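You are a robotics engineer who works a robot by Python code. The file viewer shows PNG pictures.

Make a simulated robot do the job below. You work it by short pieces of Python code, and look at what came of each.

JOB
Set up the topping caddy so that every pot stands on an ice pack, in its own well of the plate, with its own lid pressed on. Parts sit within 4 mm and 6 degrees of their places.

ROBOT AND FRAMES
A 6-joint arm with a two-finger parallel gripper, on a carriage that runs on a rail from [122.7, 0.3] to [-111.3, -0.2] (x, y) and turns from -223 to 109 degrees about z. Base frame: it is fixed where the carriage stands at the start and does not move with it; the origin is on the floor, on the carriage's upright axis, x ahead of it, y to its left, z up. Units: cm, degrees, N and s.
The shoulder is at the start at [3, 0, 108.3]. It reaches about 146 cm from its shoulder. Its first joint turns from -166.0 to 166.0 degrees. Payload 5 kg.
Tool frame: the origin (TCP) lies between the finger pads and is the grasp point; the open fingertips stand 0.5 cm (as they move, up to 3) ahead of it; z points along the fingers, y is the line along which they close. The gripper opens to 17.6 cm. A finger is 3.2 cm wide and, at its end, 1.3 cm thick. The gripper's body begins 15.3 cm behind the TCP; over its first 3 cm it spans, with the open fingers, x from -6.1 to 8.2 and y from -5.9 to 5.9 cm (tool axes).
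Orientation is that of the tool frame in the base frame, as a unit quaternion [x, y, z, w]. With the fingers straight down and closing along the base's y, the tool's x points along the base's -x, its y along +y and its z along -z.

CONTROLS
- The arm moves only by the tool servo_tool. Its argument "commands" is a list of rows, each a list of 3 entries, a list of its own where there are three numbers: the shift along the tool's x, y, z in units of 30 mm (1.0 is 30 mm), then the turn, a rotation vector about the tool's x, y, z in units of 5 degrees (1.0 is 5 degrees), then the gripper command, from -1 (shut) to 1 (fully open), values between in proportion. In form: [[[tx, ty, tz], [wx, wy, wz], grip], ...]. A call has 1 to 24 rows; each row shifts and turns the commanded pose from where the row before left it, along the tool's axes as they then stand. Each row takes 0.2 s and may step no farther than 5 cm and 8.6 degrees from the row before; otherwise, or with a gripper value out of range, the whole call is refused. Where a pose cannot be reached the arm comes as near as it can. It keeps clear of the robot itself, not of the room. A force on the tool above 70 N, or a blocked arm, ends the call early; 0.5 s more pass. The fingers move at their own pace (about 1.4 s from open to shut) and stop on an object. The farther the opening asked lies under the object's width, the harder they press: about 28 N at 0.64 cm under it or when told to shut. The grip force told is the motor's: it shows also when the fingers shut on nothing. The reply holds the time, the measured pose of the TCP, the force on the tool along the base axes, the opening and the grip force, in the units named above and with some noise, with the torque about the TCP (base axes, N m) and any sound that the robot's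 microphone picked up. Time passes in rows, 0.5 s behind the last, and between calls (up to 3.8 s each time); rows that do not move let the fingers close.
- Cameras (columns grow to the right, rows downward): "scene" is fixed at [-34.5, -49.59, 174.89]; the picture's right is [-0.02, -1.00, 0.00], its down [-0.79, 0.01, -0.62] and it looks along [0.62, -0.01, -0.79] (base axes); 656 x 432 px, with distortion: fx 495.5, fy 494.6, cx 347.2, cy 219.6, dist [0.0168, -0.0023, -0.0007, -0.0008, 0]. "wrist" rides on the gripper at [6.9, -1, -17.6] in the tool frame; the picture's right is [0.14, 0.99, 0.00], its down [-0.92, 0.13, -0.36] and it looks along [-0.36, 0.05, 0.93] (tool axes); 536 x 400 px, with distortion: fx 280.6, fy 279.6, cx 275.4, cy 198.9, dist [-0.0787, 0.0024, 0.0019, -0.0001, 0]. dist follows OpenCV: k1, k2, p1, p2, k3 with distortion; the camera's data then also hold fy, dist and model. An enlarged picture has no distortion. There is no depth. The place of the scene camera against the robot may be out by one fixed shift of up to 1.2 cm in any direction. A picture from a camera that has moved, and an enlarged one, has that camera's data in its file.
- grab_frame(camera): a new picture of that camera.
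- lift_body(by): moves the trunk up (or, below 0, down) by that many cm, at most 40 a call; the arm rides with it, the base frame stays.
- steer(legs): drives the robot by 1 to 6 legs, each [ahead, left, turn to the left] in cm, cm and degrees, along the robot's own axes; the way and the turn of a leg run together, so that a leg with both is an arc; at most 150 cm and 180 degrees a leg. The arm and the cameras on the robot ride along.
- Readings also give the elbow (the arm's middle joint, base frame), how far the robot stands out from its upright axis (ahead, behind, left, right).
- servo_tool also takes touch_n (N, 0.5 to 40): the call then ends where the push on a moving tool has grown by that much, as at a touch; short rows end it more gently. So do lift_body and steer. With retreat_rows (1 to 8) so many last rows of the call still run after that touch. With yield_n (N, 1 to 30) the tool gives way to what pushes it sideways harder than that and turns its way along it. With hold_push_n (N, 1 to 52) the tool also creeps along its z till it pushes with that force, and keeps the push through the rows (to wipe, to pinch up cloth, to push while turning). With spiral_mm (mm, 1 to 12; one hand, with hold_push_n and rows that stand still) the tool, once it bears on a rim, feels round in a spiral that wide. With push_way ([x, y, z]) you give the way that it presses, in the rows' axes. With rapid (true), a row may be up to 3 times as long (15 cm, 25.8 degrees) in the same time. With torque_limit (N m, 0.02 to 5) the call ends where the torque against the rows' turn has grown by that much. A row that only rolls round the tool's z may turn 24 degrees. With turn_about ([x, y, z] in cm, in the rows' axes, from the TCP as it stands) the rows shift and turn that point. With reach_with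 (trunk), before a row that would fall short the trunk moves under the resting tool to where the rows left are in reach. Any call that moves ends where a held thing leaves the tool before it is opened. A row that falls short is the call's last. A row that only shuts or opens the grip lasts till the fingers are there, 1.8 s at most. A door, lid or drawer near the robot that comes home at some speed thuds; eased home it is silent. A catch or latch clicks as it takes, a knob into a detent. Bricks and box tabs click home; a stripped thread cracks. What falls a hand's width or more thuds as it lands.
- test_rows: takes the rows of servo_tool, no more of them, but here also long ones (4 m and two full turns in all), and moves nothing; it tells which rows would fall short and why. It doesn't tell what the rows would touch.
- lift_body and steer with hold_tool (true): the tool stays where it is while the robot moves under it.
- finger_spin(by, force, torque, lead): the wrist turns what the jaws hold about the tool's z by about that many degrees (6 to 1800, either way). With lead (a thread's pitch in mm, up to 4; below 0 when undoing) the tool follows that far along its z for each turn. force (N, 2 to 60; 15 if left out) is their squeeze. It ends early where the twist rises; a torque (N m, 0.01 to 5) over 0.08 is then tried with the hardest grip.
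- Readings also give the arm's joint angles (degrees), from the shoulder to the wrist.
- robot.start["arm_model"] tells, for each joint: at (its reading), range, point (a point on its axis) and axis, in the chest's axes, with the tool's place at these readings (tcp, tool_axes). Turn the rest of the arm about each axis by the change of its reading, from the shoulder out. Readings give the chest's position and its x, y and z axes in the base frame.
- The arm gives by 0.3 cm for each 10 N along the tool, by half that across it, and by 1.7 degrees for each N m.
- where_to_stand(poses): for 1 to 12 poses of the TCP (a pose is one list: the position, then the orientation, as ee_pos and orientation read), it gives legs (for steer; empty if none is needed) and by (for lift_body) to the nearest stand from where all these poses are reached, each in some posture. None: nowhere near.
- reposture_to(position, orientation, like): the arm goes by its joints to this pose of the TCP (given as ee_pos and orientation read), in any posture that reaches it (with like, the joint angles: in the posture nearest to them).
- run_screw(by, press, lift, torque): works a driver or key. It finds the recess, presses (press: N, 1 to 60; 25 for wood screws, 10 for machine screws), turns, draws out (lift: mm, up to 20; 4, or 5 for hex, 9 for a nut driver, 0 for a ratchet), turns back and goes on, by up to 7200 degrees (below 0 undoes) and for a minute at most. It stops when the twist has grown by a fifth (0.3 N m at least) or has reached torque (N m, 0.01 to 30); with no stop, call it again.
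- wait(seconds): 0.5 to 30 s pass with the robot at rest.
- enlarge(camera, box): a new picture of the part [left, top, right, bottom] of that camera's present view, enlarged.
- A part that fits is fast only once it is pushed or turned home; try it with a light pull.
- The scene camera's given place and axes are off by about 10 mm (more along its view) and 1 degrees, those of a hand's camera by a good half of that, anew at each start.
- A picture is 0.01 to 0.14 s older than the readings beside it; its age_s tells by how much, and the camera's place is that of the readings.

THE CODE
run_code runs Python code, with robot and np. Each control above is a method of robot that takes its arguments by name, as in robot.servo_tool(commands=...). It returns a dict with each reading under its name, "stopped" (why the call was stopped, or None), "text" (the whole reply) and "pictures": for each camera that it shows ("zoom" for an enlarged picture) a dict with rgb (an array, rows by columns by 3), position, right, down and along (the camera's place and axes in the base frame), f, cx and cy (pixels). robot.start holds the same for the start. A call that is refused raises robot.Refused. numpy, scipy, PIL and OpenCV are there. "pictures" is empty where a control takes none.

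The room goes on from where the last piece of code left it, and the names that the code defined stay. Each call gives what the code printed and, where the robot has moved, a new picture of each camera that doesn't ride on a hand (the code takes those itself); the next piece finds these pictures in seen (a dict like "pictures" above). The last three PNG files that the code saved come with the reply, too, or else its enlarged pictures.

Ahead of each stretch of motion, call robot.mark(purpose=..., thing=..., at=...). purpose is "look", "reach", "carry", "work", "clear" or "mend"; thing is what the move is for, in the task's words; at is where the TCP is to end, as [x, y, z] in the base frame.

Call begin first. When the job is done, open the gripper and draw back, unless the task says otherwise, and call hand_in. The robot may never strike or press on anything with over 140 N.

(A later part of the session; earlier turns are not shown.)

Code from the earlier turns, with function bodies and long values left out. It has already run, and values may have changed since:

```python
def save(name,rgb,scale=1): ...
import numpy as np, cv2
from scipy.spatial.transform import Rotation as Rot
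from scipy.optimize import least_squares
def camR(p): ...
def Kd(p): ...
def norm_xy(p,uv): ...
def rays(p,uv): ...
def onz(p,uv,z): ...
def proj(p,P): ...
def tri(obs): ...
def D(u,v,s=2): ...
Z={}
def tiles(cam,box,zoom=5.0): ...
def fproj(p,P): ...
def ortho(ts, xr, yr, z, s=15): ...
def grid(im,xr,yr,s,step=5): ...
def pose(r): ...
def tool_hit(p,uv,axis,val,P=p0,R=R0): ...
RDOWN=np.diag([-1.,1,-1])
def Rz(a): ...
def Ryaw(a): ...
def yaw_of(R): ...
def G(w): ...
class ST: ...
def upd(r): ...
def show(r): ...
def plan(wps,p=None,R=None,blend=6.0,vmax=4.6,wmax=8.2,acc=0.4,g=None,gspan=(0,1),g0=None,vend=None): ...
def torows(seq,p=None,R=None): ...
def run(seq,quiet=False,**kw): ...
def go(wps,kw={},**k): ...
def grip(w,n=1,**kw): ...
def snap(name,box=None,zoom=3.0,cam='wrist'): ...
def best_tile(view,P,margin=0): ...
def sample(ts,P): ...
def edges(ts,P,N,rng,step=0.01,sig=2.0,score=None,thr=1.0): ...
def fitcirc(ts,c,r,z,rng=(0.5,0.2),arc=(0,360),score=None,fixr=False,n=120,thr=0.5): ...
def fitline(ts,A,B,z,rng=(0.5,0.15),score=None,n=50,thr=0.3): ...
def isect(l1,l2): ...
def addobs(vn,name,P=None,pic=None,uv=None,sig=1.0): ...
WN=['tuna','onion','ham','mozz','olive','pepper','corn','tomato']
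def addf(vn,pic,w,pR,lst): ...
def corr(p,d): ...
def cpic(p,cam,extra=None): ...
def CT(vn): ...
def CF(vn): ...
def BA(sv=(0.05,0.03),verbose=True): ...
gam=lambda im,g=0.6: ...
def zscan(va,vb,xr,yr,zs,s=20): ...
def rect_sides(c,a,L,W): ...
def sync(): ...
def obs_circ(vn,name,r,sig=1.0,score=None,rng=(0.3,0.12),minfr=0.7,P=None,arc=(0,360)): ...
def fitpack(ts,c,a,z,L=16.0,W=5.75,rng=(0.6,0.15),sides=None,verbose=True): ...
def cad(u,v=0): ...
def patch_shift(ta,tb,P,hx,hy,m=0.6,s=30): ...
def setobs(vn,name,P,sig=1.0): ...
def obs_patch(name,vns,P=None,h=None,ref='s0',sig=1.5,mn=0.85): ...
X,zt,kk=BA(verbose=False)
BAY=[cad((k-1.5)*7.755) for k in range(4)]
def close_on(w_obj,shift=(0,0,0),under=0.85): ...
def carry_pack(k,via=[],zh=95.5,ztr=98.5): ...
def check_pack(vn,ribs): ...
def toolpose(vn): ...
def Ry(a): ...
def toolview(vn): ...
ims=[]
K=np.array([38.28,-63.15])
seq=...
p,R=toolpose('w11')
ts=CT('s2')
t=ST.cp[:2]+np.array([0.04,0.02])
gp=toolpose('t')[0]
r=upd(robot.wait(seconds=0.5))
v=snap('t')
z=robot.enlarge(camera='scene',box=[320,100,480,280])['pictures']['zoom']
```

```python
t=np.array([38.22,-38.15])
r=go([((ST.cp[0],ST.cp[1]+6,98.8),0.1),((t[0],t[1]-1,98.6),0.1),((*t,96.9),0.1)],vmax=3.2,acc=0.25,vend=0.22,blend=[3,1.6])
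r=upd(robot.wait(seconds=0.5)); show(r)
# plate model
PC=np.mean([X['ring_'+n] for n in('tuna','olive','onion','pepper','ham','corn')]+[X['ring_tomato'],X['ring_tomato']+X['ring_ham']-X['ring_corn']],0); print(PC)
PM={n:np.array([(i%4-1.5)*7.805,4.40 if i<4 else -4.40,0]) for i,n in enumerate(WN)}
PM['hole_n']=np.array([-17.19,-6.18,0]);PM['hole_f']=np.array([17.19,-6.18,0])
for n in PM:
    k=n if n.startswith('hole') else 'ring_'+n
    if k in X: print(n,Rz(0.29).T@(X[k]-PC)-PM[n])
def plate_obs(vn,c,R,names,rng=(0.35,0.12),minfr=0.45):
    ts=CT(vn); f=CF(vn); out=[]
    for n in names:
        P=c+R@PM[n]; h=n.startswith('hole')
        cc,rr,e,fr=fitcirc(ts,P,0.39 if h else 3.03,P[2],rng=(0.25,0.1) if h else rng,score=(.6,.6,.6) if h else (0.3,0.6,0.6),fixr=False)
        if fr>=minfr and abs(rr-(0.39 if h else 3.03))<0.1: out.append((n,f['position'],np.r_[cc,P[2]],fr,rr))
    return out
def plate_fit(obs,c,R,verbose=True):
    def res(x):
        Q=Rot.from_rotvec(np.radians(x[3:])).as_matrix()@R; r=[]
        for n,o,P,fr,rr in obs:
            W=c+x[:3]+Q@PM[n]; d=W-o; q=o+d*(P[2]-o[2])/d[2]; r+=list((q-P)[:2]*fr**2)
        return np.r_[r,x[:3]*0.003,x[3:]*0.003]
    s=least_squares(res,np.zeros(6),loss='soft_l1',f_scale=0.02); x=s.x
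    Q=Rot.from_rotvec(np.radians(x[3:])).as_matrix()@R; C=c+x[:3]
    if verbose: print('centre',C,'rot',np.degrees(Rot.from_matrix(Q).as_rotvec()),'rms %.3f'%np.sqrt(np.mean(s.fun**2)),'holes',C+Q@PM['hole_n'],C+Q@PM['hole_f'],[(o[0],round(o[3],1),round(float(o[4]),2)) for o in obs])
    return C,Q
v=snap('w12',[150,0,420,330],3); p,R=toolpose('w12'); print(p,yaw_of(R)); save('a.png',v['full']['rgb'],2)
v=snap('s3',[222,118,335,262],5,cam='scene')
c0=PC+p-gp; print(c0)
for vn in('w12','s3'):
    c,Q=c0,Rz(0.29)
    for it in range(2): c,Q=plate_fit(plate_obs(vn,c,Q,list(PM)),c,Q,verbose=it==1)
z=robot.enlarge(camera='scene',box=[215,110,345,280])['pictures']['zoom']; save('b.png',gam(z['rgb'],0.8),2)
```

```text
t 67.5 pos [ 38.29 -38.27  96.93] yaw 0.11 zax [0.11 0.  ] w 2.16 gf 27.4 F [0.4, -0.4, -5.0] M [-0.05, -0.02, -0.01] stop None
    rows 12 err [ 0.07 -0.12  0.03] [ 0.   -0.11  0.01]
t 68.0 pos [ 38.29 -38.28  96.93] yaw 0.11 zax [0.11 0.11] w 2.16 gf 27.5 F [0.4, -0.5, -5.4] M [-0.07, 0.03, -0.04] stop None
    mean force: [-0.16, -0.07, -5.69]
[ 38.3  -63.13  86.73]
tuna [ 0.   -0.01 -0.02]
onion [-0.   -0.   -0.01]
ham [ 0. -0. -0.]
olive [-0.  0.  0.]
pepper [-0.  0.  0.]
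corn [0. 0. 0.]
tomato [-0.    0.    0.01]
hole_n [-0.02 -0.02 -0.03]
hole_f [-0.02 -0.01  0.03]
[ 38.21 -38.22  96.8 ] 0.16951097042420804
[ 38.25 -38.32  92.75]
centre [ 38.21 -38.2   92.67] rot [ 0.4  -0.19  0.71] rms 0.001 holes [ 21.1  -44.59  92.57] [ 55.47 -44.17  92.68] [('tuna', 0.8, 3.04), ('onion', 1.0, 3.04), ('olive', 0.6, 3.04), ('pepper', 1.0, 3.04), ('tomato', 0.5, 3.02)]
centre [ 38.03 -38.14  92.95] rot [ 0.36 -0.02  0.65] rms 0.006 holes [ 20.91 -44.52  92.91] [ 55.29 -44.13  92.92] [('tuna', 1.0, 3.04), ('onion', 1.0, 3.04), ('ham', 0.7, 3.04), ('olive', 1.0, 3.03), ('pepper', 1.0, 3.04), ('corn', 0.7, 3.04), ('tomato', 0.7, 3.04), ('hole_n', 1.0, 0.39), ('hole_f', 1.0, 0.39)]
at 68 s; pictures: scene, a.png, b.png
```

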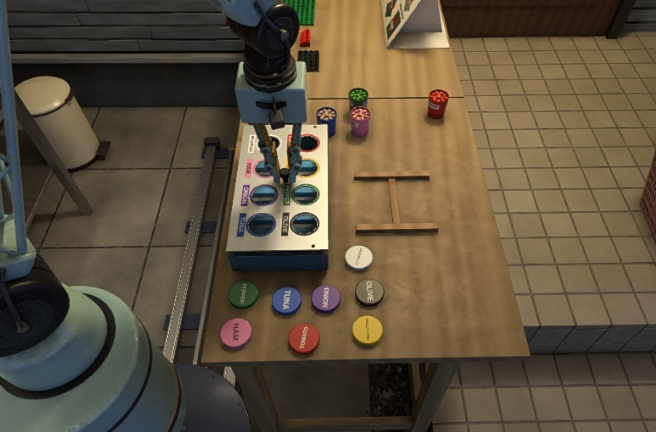

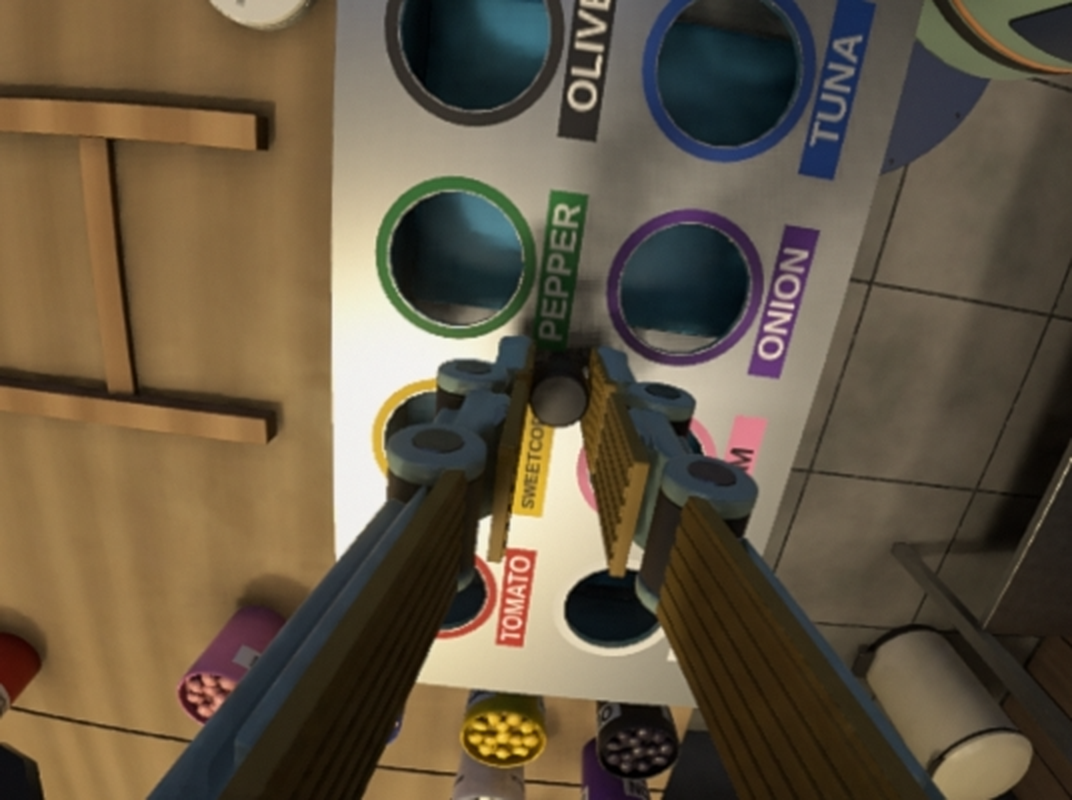

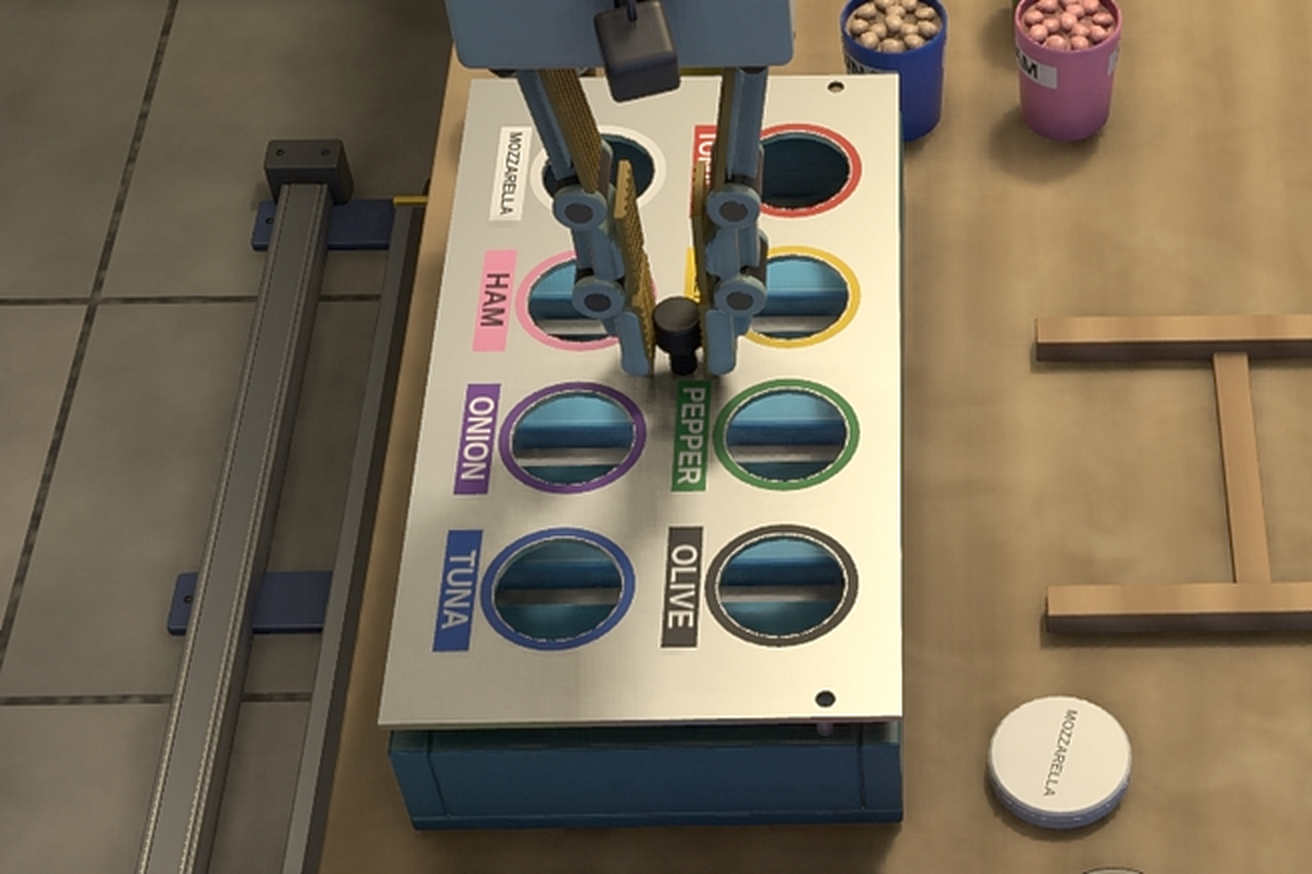

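```python
def Rx(a): return Rot.from_euler('x',a,degrees=True).as_matrix()
t=ST.cp[:2]+np.array([0.02,0.03]); RT=Rx(-0.25)@Rz(-0.34)@ST.cR
r=go([((*t,96.6),RT),((*t,94.85),RT)],kw=dict(touch_n=9),vmax=0.4,acc=0.5,blend=0.1)
v=snap('w13',[150,0,420,330],3); p,R=toolpose('w13'); print(p,yaw_of(R))
v=snap('s4',[222,118,335,270],5,cam='scene')
c0=PC+p-gp; print(c0)
for vn in('w13','s4'):
    c,Q=c0,Rz(0.29)
    for it in range(2): c,Q=plate_fit(plate_obs(vn,c,Q,list(PM)),c,Q,verbose=it==1)
z=robot.enlarge(camera='scene',box=[270,230,340,275])['pictures']['zoom']; save('a.png',gam(z['rgb'],0.8),1.5)
z=robot.enlarge(camera='scene',box=[280,115,350,160])['pictures']['zoom']; save('b.png',gam(z['rgb'],0.8),1.5)
```

```text
t 70.2 pos [ 38.37 -38.2   95.19] yaw -0.46 zax [ 0.11 -0.12] w 2.16 gf 27.6 F [0.6, 0.1, -5.9] M [-0.04, 0.03, -0.03] stop stopped in row 7: the force on the tool changed by as much as was asked; the commanded pose now lies on the row's line, as far along as the tool got
    rows 7 err [ 0.13 -0.08  0.  ] [ 0.14 -0.11 -0.22]
[ 38.26 -38.22  95.23] -0.322415091652639
[ 38.31 -38.31  91.18]
centre [ 38.26 -38.22  91.1 ] rot [-0.03 -0.11  0.21] rms 0.000 holes [ 21.1  -44.46  91.07] [ 55.48 -44.34  91.14] [('tuna', 0.8, 3.04), ('onion', 1.0, 3.04), ('ham', 0.5, 3.04), ('olive', 0.6, 3.04), ('pepper', 1.0, 3.04)]
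centre [ 38.13 -38.09  91.17] rot [ 0.02 -0.02  0.16] rms 0.004 holes [ 20.96 -44.31  91.16] [ 55.34 -44.22  91.17] [('tuna', 1.0, 3.04), ('onion', 1.0, 3.04), ('ham', 0.7, 3.04), ('olive', 1.0, 3.03), ('pepper', 1.0, 3.04), ('corn', 0.7, 3.04), ('tomato', 0.7, 3.04), ('hole_n', 0.8, 0.4), ('hole_f', 0.8, 0.39)]
at 70 s; pictures: scene, a.png, b.png
```

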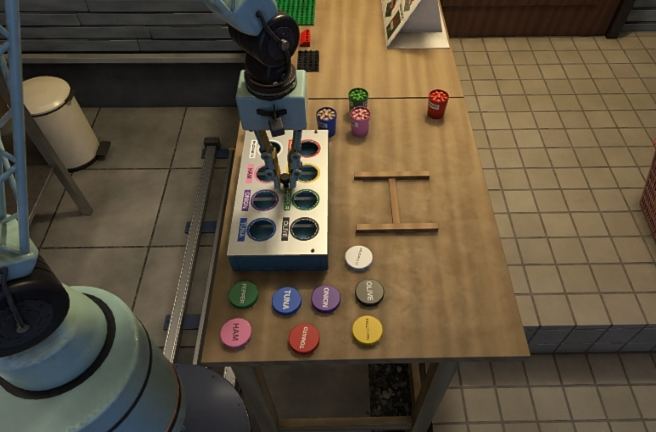

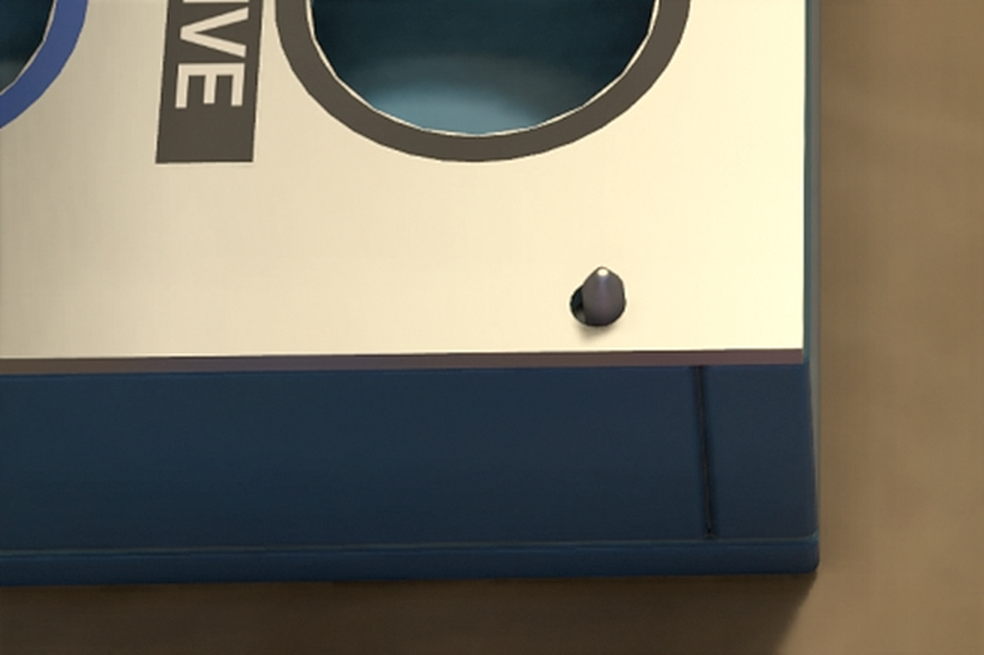

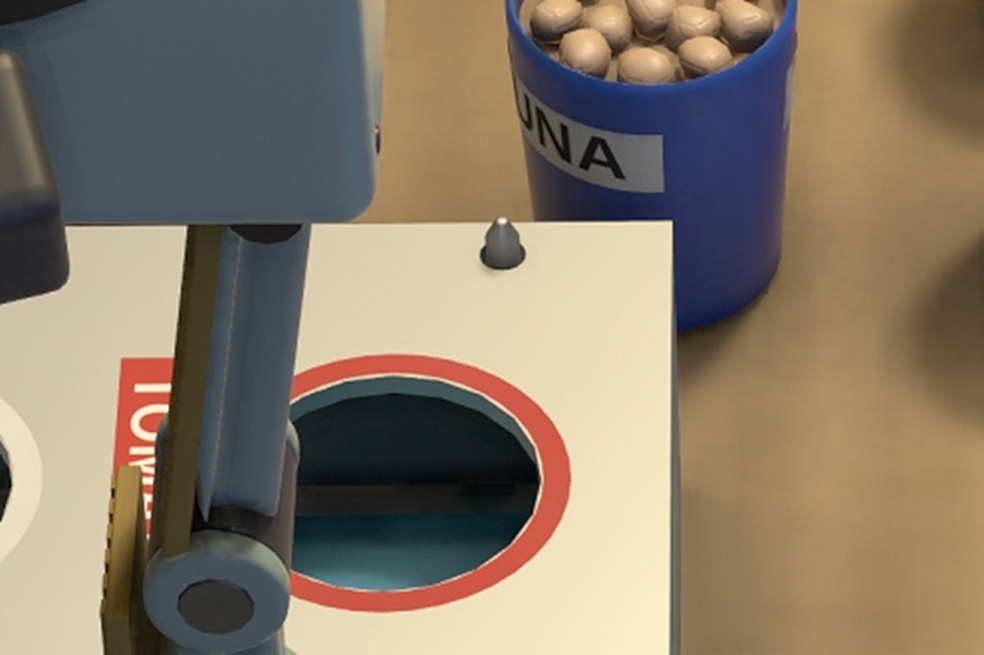

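```python
robot.mark(purpose='clear',thing='plate',at=[38.3,-38.2,99])
r=grip(3.6)
v=snap('w14',[150,0,420,330],3); v=snap('s5',[222,118,335,270],5,cam='scene')
for vn in('w14','s5'):
    c,Q=np.array([38.2,-38.15,91.1]),Rz(0.2)
    for it in range(2): c,Q=plate_fit(plate_obs(vn,c,Q,list(PM)),c,Q,verbose=it==1)
    if vn=='w14': print('well r',fitcirc(CT(vn),c+Q@PM['onion'],2.45,c[2],rng=(0.15,0.06),score=(.6,.6,.6)))
POT={'olive':(62.9,-29.5),'corn':(62.6,-38.0),'tuna':(62.4,-46.75),'ham':(62.4,-55.2),'onion':(71.2,-29.1),'mozz':(70.9,-38.2),'pepper':(70.0,-54.95),'tomato':(69.1,-75.8)}
for n,c in POT.items():
    obs=[]
    for vn in('s0','w5','w9','w10'):
        ts=CT(vn)
        if not ts: continue
        f=CF(vn); d=np.r_[c,90.9]-f['position']; a0=np.degrees(np.arctan2(d[1],d[0]))
        cc,rr,e,fr=fitcirc(ts,c,2.57,90.9,rng=(0.45,0.15,0.08),arc=(a0-95,a0+95),fixr=False)
        if fr>0.6: print(n,vn,cc,round(rr,3),round(e,3),round(fr,2)); obs.append((f,proj(f,np.r_[cc,90.9])))
    if len(obs)>1: print('   ',n,*tri(obs))
z=robot.enlarge(camera='scene',box=[410,80,470,125])['pictures']['zoom']; Z['pot']=z; save('a.png',gam(z['rgb'],0.7),2)
```

```text
t 71.0 pos [ 38.38 -38.21  95.2 ] yaw -0.46 zax [ 0.11 -0.12] w 3.57 gf 0.1 F [0.2, 0.1, 0.4] M [0.0, -0.01, 0.0] stop None
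    mean force: [0.03, 0.04, -1.67]
    rows 1 err [ 0.14 -0.09  0.01] [ 0.14 -0.11 -0.22]
centre [ 38.28 -38.24  91.09] rot [ 0.03 -0.14  0.2 ] rms 0.002 holes [ 21.11 -44.48  91.05] [ 55.49 -44.36  91.13] [('tuna', 0.8, 3.04), ('onion', 1.0, 3.04), ('ham', 0.5, 3.05), ('olive', 0.6, 3.04), ('pepper', 1.0, 3.04), ('corn', 0.5, 3.03), ('tomato', 0.6, 3.06)]
well r (array([ 34.36, -33.86]), np.float64(2.519473266993074), 0.005298643199971087, 1.0)
centre [ 38.14 -38.1   91.17] rot [ 0.02 -0.03  0.16] rms 0.005 holes [ 20.97 -44.32  91.16] [ 55.35 -44.23  91.17] [('tuna', 1.0, 3.04), ('onion', 1.0, 3.04), ('ham', 0.7, 3.04), ('olive', 1.0, 3.04), ('pepper', 1.0, 3.04), ('corn', 0.7, 3.03), ('tomato', 0.7, 3.04), ('hole_n', 0.8, 0.39), ('hole_f', 0.8, 0.39)]
olive s0 [ 62.9  -29.38] 2.466 0.008 0.93
olive w5 [ 62.83 -29.5 ] 2.535 0.008 0.85
olive w10 [ 63.06 -29.29] 2.272 0.019 0.62
    olive [ 63.05 -29.33  90.78] 0.11312148838614046
corn s0 [ 62.65 -37.87] 2.443 0.006 1.0
corn w5 [ 62.53 -38.02] 2.53 0.009 0.88
corn w10 [ 62.53 -37.95] 2.513 0.009 0.87
    corn [ 62.51 -37.96  90.96] 0.08626605329158382
tuna s0 [ 62.4  -46.77] 2.508 0.011 0.9
tuna w5 [ 62.34 -46.77] 2.576 0.006 0.75
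tuna w9 [ 62.23 -47.  ] 2.6 0.013 0.85
tuna w10 [ 62.27 -46.68] 2.58 0.004 1.0
    tuna [ 62.33 -46.78  90.83] 0.14796168822486488
ham s0 [ 62.44 -55.14] 2.518 0.012 0.83
ham w9 [ 62.3  -55.37] 2.448 0.002 1.0
    ham [ 62.36 -55.24  90.87] 0.11821375404410542
onion s0 [ 71.09 -29.03] 2.603 0.016 0.83
onion w10 [ 71.05 -29.1 ] 2.55 0.013 0.85
    onion [ 71.18 -29.01  90.8 ] 0.021924626625524652
mozz s0 [ 70.87 -38.09] 2.505 0.014 0.83
mozz w10 [ 70.77 -38.12] 2.436 0.003 1.0
    mozz [ 70.65 -38.14  91.04] 0.027986361320238524
pepper s0 [ 69.99 -55.  ] 2.52 0.011 0.86
tomato s0 [ 69.01 -75.76] 2.607 0.016 0.9
at 71 s; pictures: scene, a.png
```

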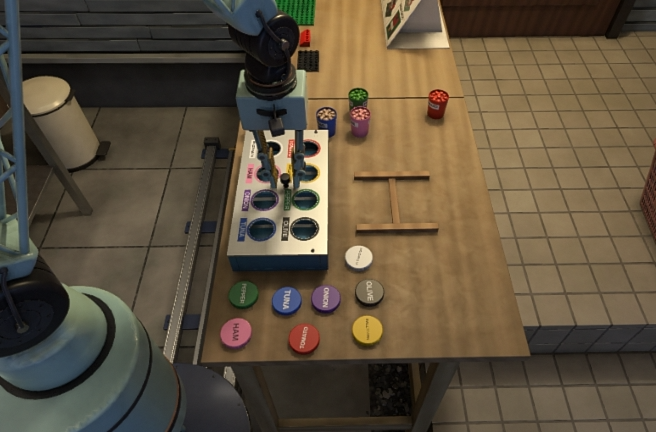

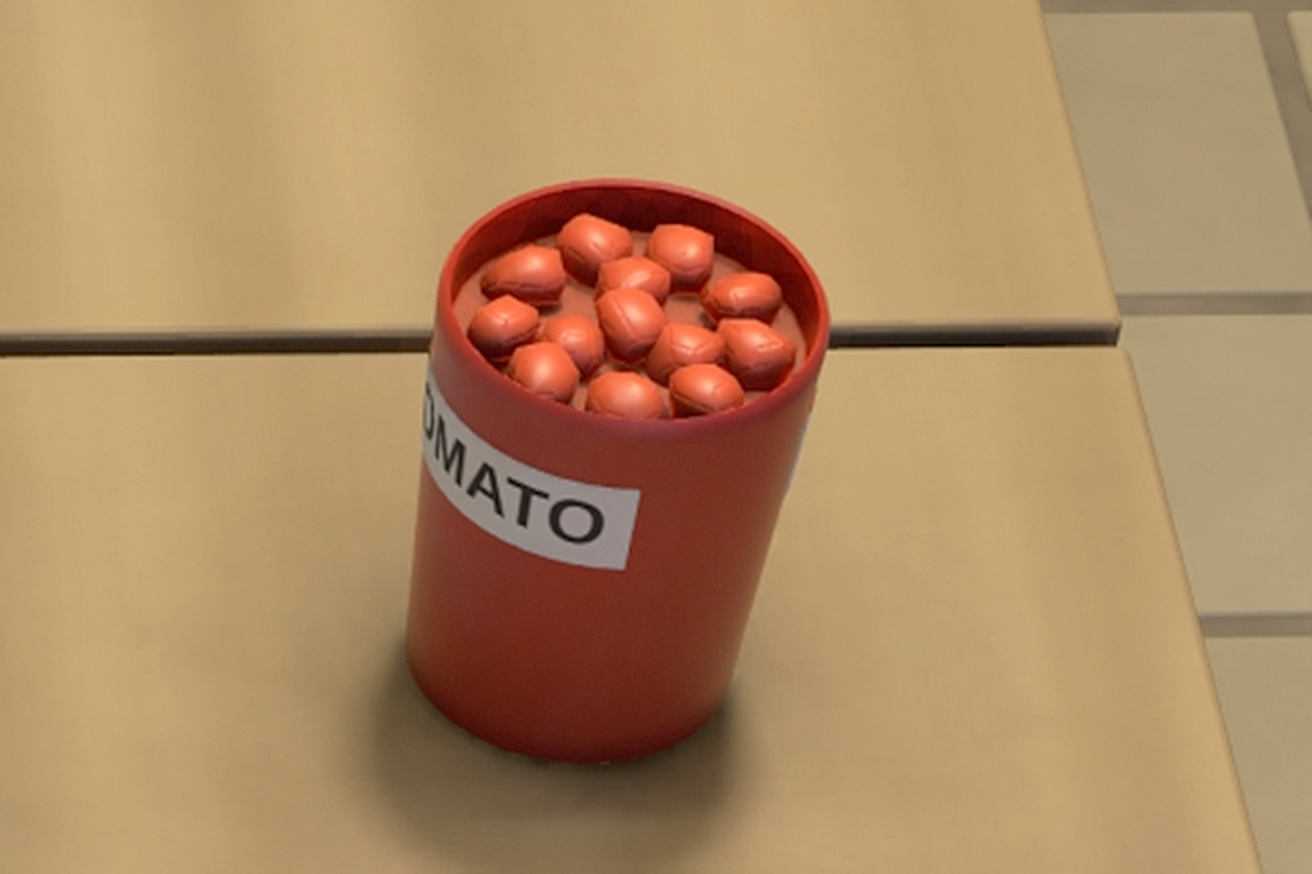

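```python
POT={'olive':(62.9,-29.4),'corn':(62.56,-37.95),'tuna':(62.33,-46.78),'ham':(62.37,-55.22),'onion':(71.07,-29.06),'mozz':(70.8,-38.12),'pepper':(69.95,-55.03),'tomato':(69.0,-75.8)}
PLC=np.array([38.2,-38.14]); WELL={n:PLC+(Rz(0.18)@PM[n])[:2] for n in WN}
def rim_fit(ts,c,z,cam,r=2.58,half=100,rng=(0.4,0.12)):
    d=np.array(c[:2])-cam[:2]; a0=np.degrees(np.arctan2(d[1],d[0]))
    return fitcirc(ts,c,r,z,rng=rng,arc=(a0-half,a0+half))
def reach_pot(n,up=98.6):
    c=ST.cp.copy(); t=np.array(POT[n]); d=(t-c[:2])/np.linalg.norm(t-c[:2])
    seq=plan([((*c[:2],up+0.8),0),((*(t-2.5*d),up),0),((*t,95.5),0),((*t,92.3),0)],blend=[1.5,3,1.2],g=G(6.3),gspan=(0.25,0.7),vend=0.25)
    robot.mark(purpose='reach',thing=NAME[n]+' pot',at=[*t,92.3])
    return run(seq)
NAME=dict(tuna='tuna',olive='olive',pepper='pepper',onion='onion',ham='ham',corn='sweetcorn',mozz='mozzarella',tomato='tomato')
r=reach_pot('tuna')
v=snap('t',[210,120,350,260],3); save('a.png',v['full']['rgb'],2); p,R=toolpose('t'); print(p)
ts=toolview('t'); zr=90.9-p[2]
print(fitcirc(ts,(0,0),2.58,zr,rng=(0.4,0.12)),fitcirc(ts,(0,0),2.43,zr,rng=(0.12,0.06)))
save('b.png',grid(ortho(ts,(-5,5),(-5,5),zr,80),(-5,5),(-5,5),80,1))
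```

```text
t 73.5 pos [ 62.47 -46.75  92.28] yaw -0.11 zax [0.   0.11] w 6.22 gf 0.1 F [0.5, -0.6, -0.4] M [-0.01, 0.0, -0.02] stop None
    rows 10 err [ 0.14  0.03 -0.02] [ 0.11  0.   -0.11]
[ 62.43 -46.78  92.32]
(array([-0.05, -0.12]), np.float64(2.5972125295080706), 0.007078468366860324, 0.7833333333333333) (array([ 0.01, -0.02]), np.float64(2.4974328360925813), 0.01201918631287402, 0.7833333333333333)
at 73 s; pictures: scene, a.png, b.png
```

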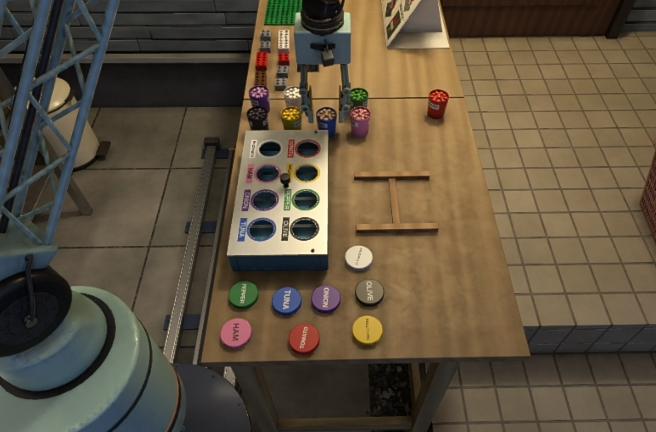

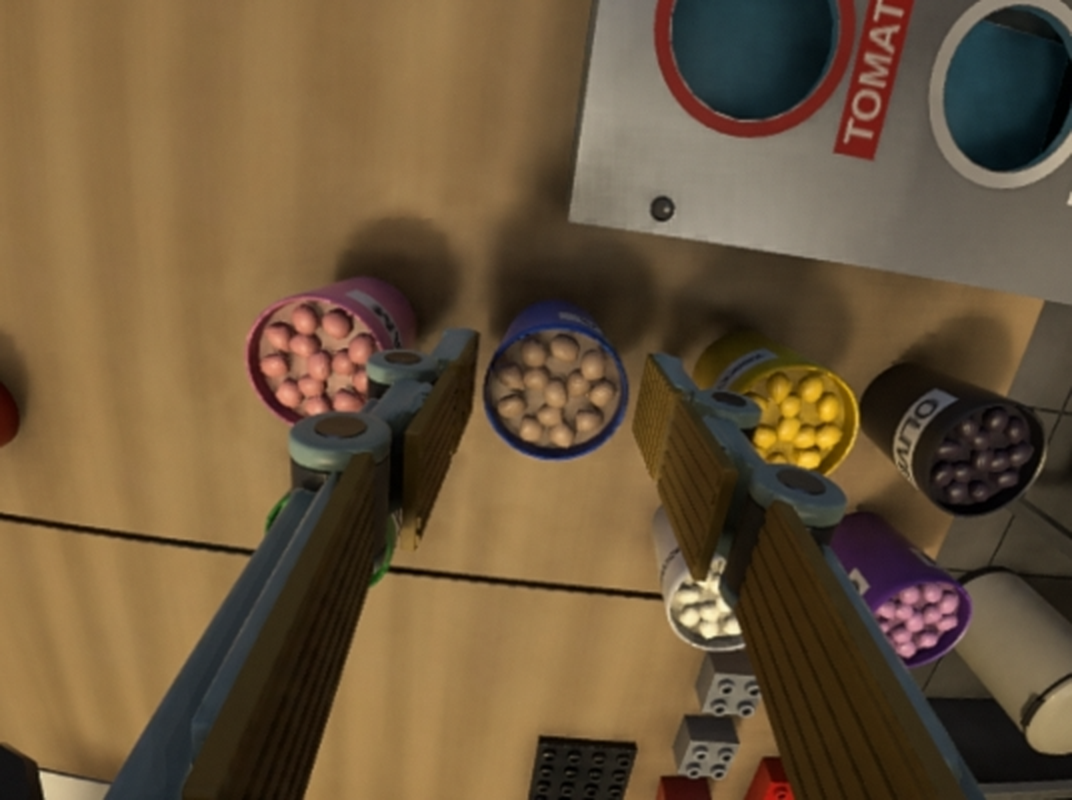

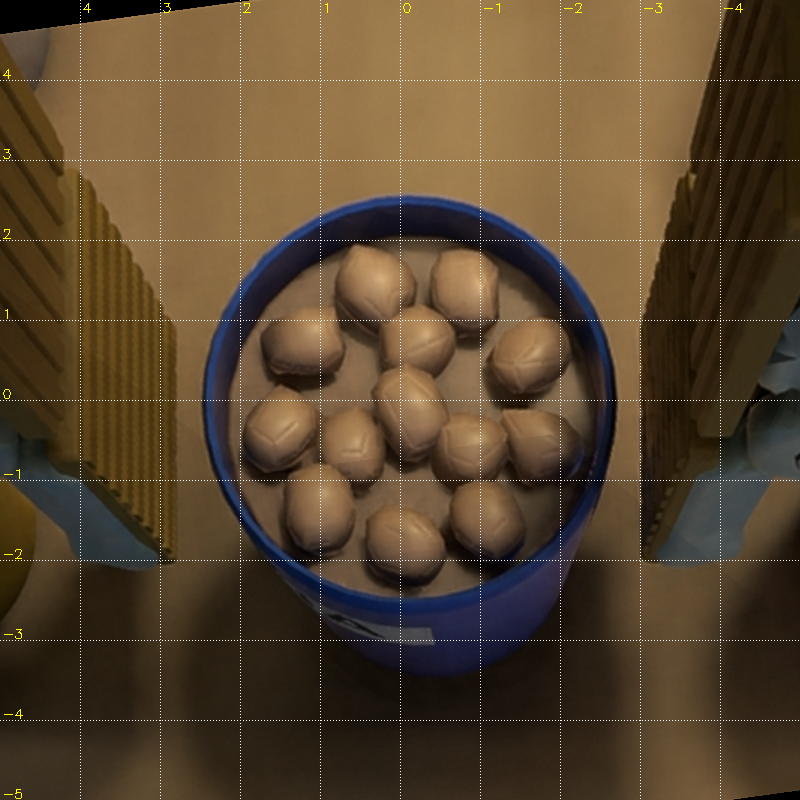

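```python
def grip_pot(off):
    q=ST.cp+np.r_[off,0]
    r=run([(q,ST.cR,G(5.7)),(q,ST.cR,G(4.6))]) if np.abs(off).max()>0.13 else run([(ST.cp,ST.cR,G(4.6))])
    if r['grip_force']<12: r=upd(robot.wait(seconds=0.5)); show(r)
    assert abs(r['grip_width']-5.15)<0.35 and r['grip_force']>12
def carry_pot(n,ztr=103.2,zh=99.6):
    c=ST.cp.copy(); t=WELL[n]; d=(t-c[:2])/np.linalg.norm(t-c[:2])
    robot.mark(purpose='carry',thing=NAME[n]+' pot',at=[*t,95.3])
    r=go([((*c[:2],ztr),0),((*t,ztr+0.3),0),((*t,zh),0)],blend=[3.2,2.6],vmax=4.0,acc=0.34,vend=0.25)
    r=upd(robot.wait(seconds=0.5)); show(r)
def check_pot(n):
    v=snap('t',[170,0,390,260],2.4); p,R=toolpose('t'); save('a.png',v['full']['rgb'],2)
    c,rr,e,fr=fitcirc(toolview('t'),(0,0),2.59,-1.42,rng=(0.3,0.1),arc=(-100,100)); print('pot in tool',c,round(rr,3),round(fr,2))
    pot=p+R@RDOWN@np.r_[c,-5.0]
    ts=CT('t'); est=[]
    for m in WN:
        if np.linalg.norm(WELL[m]-WELL[n])<12.5 and m not in DONE:
            cc,r2,e2,f2=fitcirc(ts,WELL[m],3.04,91.1,rng=(0.3,0.1),score=(0.3,0.6,0.6) if m!='mozz' else (-.6,-.6,-.6),fixr=True)
            print('  ring',m,cc-WELL[m],round(f2,2))
            if f2>0.35: est.append((cc-WELL[m],f2**2))
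    sh=sum(a*b for a,b in est)/sum(b for a,b in est) if est else np.zeros(2)
    d=WELL[n]+sh-pot[:2]; print('tool',p,'pot',pot,'world shift',sh,'correction',d)
    return d
DONE=[]
grip_pot(np.array([-0.05,-0.12])); carry_pot('tuna'); d=check_pot('tuna')
z=robot.enlarge(camera='scene',box=[215,160,335,265])['pictures']['zoom']; save('b.png',gam(z['rgb'],0.8),2)
```

```text
t 74.2 pos [ 62.47 -46.75  92.29] yaw -0.11 zax [0.   0.23] w 5.04 gf 14.3 F [0.3, -0.3, -0.2] M [0.0, 0.0, -0.03] stop None
    mean force: [0.03, 0.52, 0.34]
    rows 1 err [ 0.14  0.03 -0.01] [ 0.23  0.   -0.11]
t 77.8 pos [ 26.55 -33.66  99.51] yaw 0.00 zax [-0.11  0.23] w 5.04 gf 12.7 F [-0.8, 1.4, -0.2] M [0.0, 0.0, -0.03] stop None
    rows 16 err [ 0.07  0.12 -0.09] [0.23 0.11 0.  ]
t 78.3 pos [ 26.54 -33.66  99.56] yaw -0.11 zax [0.   0.11] w 5.04 gf 13.0 F [-0.1, 0.2, -1.0] M [-0.04, -0.02, 0.02] stop None
    mean force: [0.35, 0.0, -0.92]
pot in tool [-0.  0.] 2.559 0.98
  ring tuna [0.19 0.06] 0.62
  ring onion [0.15 0.06] 0.53
  ring olive [0.19 0.09] 0.53
  ring pepper [0.16 0.08] 0.17
tool [ 26.62 -33.62  99.37] pot [ 26.62 -33.61  94.37] world shift [0.18 0.07] correction [ 0.04 -0.09]
at 78 s; pictures: scene, a.png, b.png
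```

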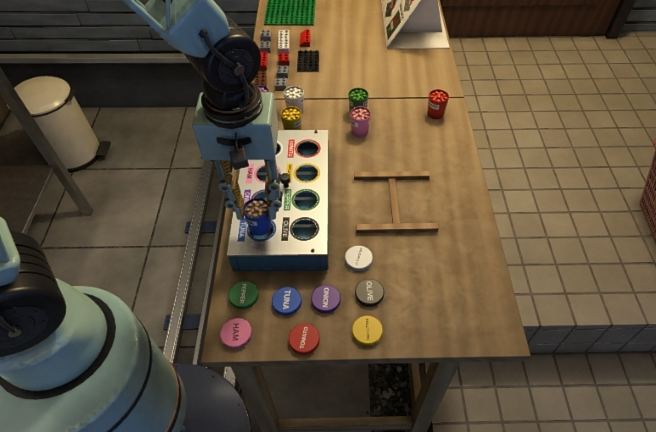

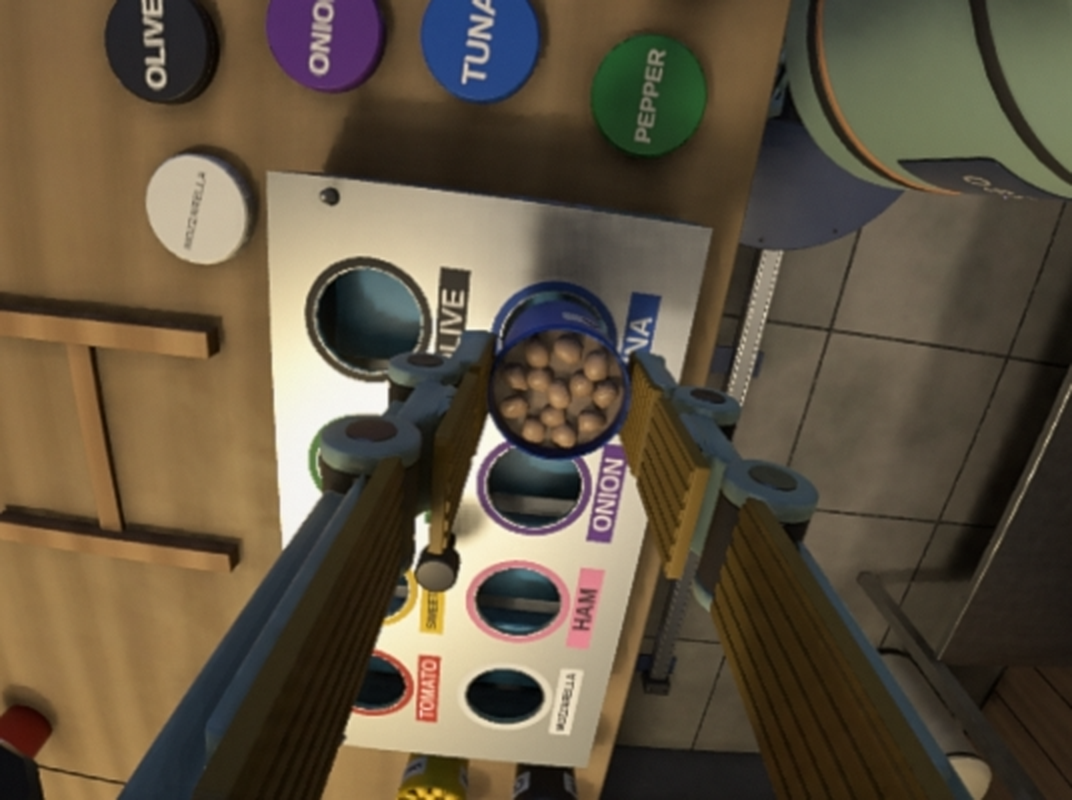

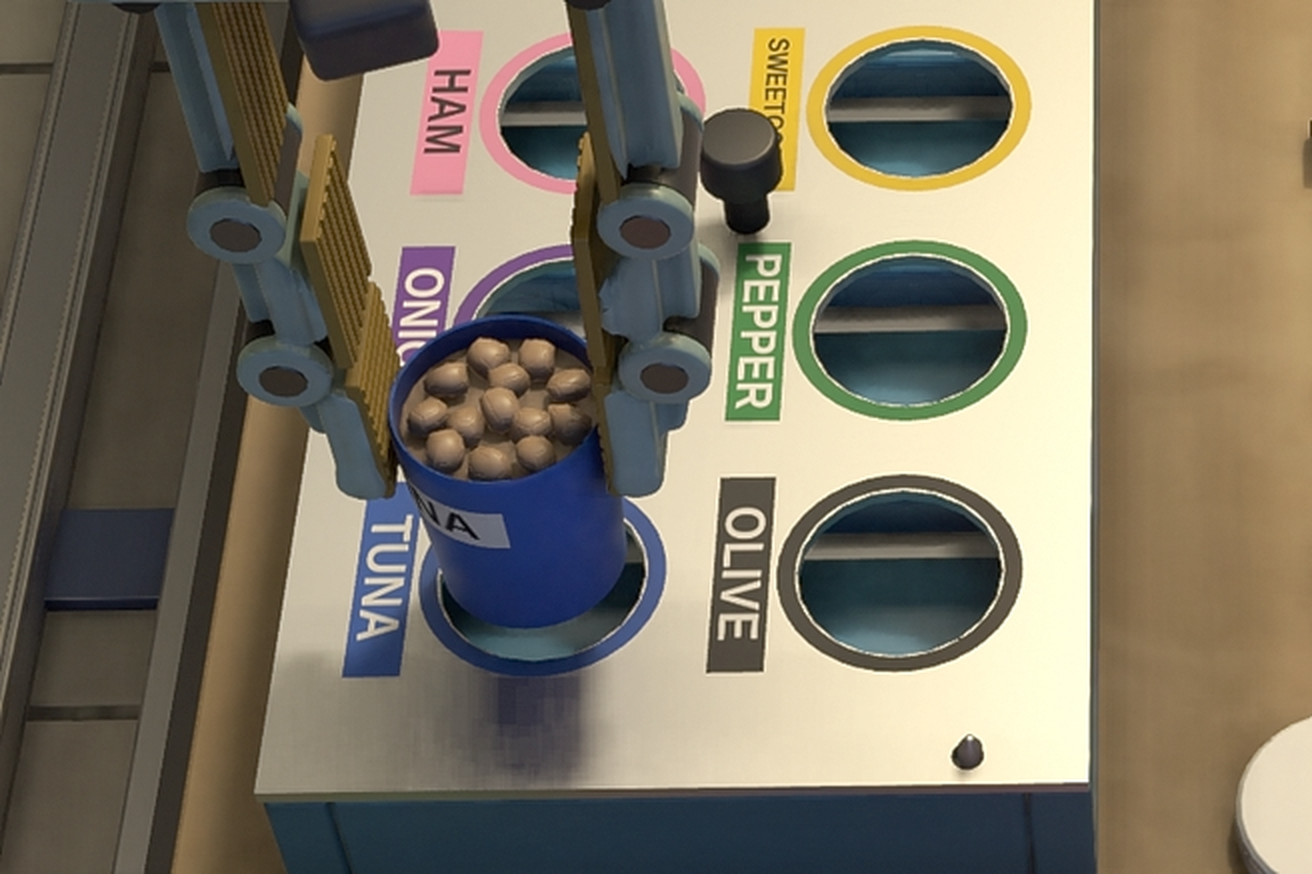

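```python
def lower_pot(d):
    t=ST.cp[:2]+d
    r=go([((*t,98.8),0),((*t,94.9),0)],kw=dict(touch_n=4),vmax=1.3,vend=0.2,blend=0.4)
    v=snap('t'); print('cam z',toolpose('t')[0]); save('a.png',v['full']['rgb'],2)
    return r
r=lower_pot(d)
```

```text
t 81.0 pos [ 26.5  -33.72  95.42] yaw -0.11 zax [ 0.11 -0.  ] w 5.04 gf 14.2 F [0.0, 0.4, 0.5] M [0.0, 0.02, -0.02] stop stopped in row 7: the force on the tool changed by as much as was asked; the commanded pose now lies on the row's line, as far along as the tool got
    rows 7 err [-0.02  0.15  0.  ] [ 0.   -0.11 -0.11]
cam z [ 26.36 -33.77  95.27]
at 81 s; pictures: scene, a.png
```

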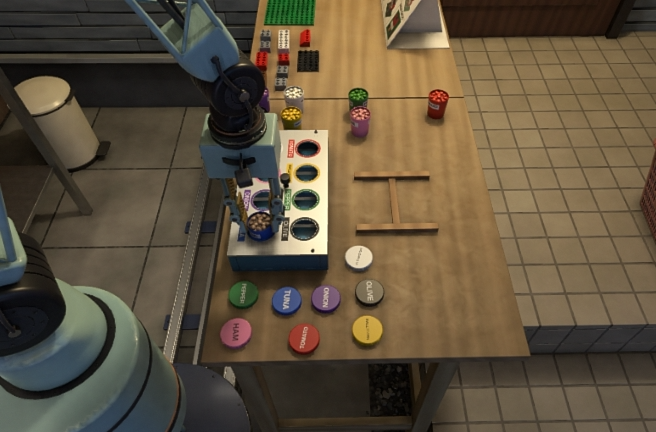

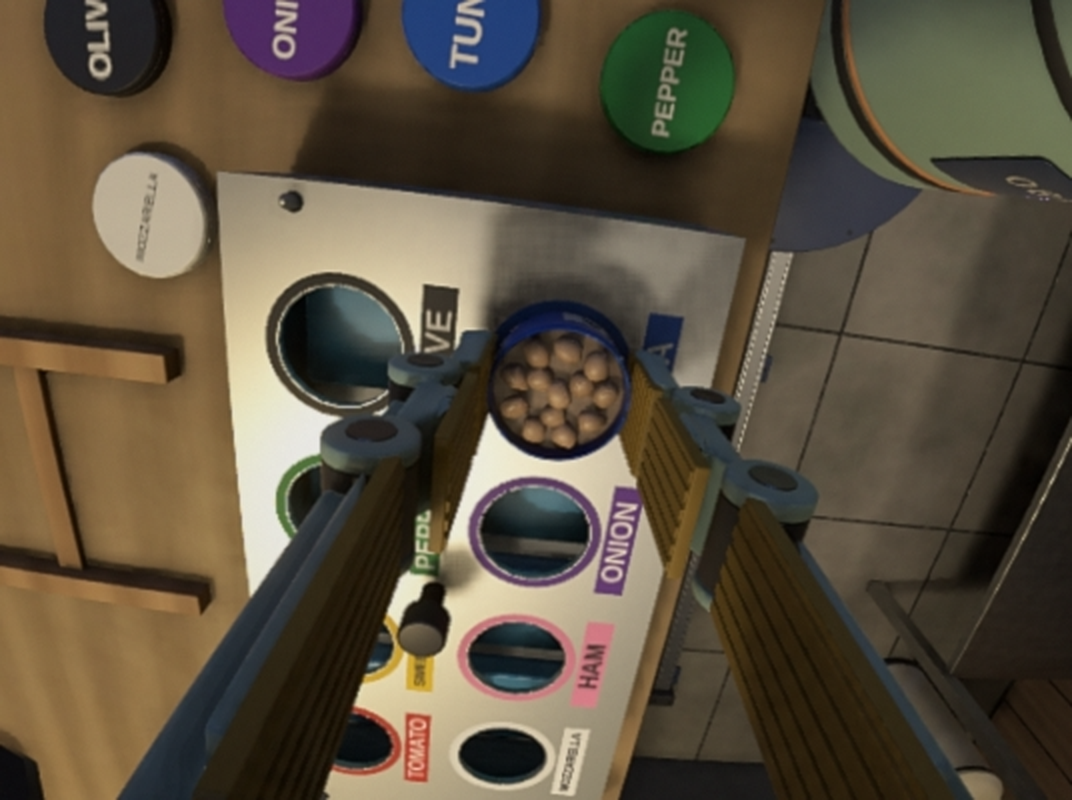

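```python
def release_pot(n):
    robot.mark(purpose='clear',thing=NAME[n]+' pot',at=[*ST.cp[:2],99])
    grip(6.2); DONE.append(n)
def pot_offset():
    v=snap('t',[215,130,345,250],4); p,R=toolpose('t'); save('b.png',v['full']['rgb'],1.5)
    c,rr,e,fr=fitcirc(toolview('t'),(0,0),2.59,90.9-p[2],rng=(0.45,0.12),arc=(-110,110)); print('pot before grip',c,round(rr,3),round(fr,2))
    assert fr>0.5 and abs(rr-2.57)<0.18 and np.abs(c).max()<0.45
    return c
def do_pot(prev,n):
    release_pot(prev); reach_pot(n); grip_pot(pot_offset()); carry_pot(n); d=check_pot(n)
    assert np.abs(d).max()<0.35
    r=lower_pot(d); assert 95.0<ST.p[2]<95.6
do_pot('tuna','olive')
```

```text
t 81.7 pos [ 26.5  -33.72  95.42] yaw -0.11 zax [ 0.11 -0.  ] w 6.14 gf 0.0 F [0.6, 0.3, 0.2] M [-0.04, 0.01, 0.0] stop None
    mean force: [0.02, 0.01, -0.01]
    rows 1 err [-0.02  0.15  0.  ] [ 0.   -0.11 -0.11]
t 84.6 pos [ 63.17 -29.44  92.32] yaw -0.34 zax [0. 0.] w 6.25 gf 0.1 F [-0.4, 0.1, -0.5] M [0.0, -0.03, -0.02] stop None
    rows 12 err [ 0.27 -0.04  0.02] [ 0.    0.   -0.34]
pot before grip [-0.31 -0.06] 2.577 0.82
t 85.3 pos [ 62.7  -29.54  92.3 ] yaw -0.34 zax [ 0.11 -0.  ] w 5.14 gf 15.5 F [-0.4, -0.3, 2.9] M [0.04, 0.04, 0.03] stop None
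    rows 2 err [ 0.11 -0.08  0.  ] [ 0.   -0.11 -0.34]
t 88.9 pos [ 26.31 -42.57  99.27] yaw -0.34 zax [ 0.11 -0.  ] w 5.01 gf 15.4 F [1.0, -0.3, -0.9] M [0.04, 0.01, 0.0] stop None
    rows 16 err [-0.2   0.01 -0.33] [ 0.   -0.11 -0.34]
t 89.4 pos [ 26.39 -42.61  99.51] yaw -0.23 zax [ 0.23 -0.  ] w 5.01 gf 15.6 F [-0.2, 0.6, -1.3] M [-0.02, 0.01, 0.01] stop None
    mean force: [-0.04, 0.31, -0.66]
pot in tool [-0.03  0.01] 2.573 0.97
  ring onion [-0.07 -0.13] 0.09
  ring olive [ 0.08 -0.09] 0.64
  ring pepper [ 0.05 -0.08] 0.56
tool [ 26.37 -42.63  99.34] pot [ 26.36 -42.63  94.34] world shift [ 0.07 -0.09] correction [ 0.22 -0.04]
t 92.0 pos [ 26.64 -42.49  95.28] yaw -0.23 zax [ 0.11 -0.  ] w 5.01 gf 15.2 F [0.4, -0.4, 1.1] M [0.0, -0.01, -0.02] stop stopped in row 7: the force on the tool changed by as much as was asked; the commanded pose now lies on the row's line, as far along as the tool got
    rows 7 err [-0.08  0.12  0.  ] [ 0.   -0.11 -0.23]
cam z [ 26.75 -42.54  95.25]
at 92 s; pictures: scene, b.png, a.png
```

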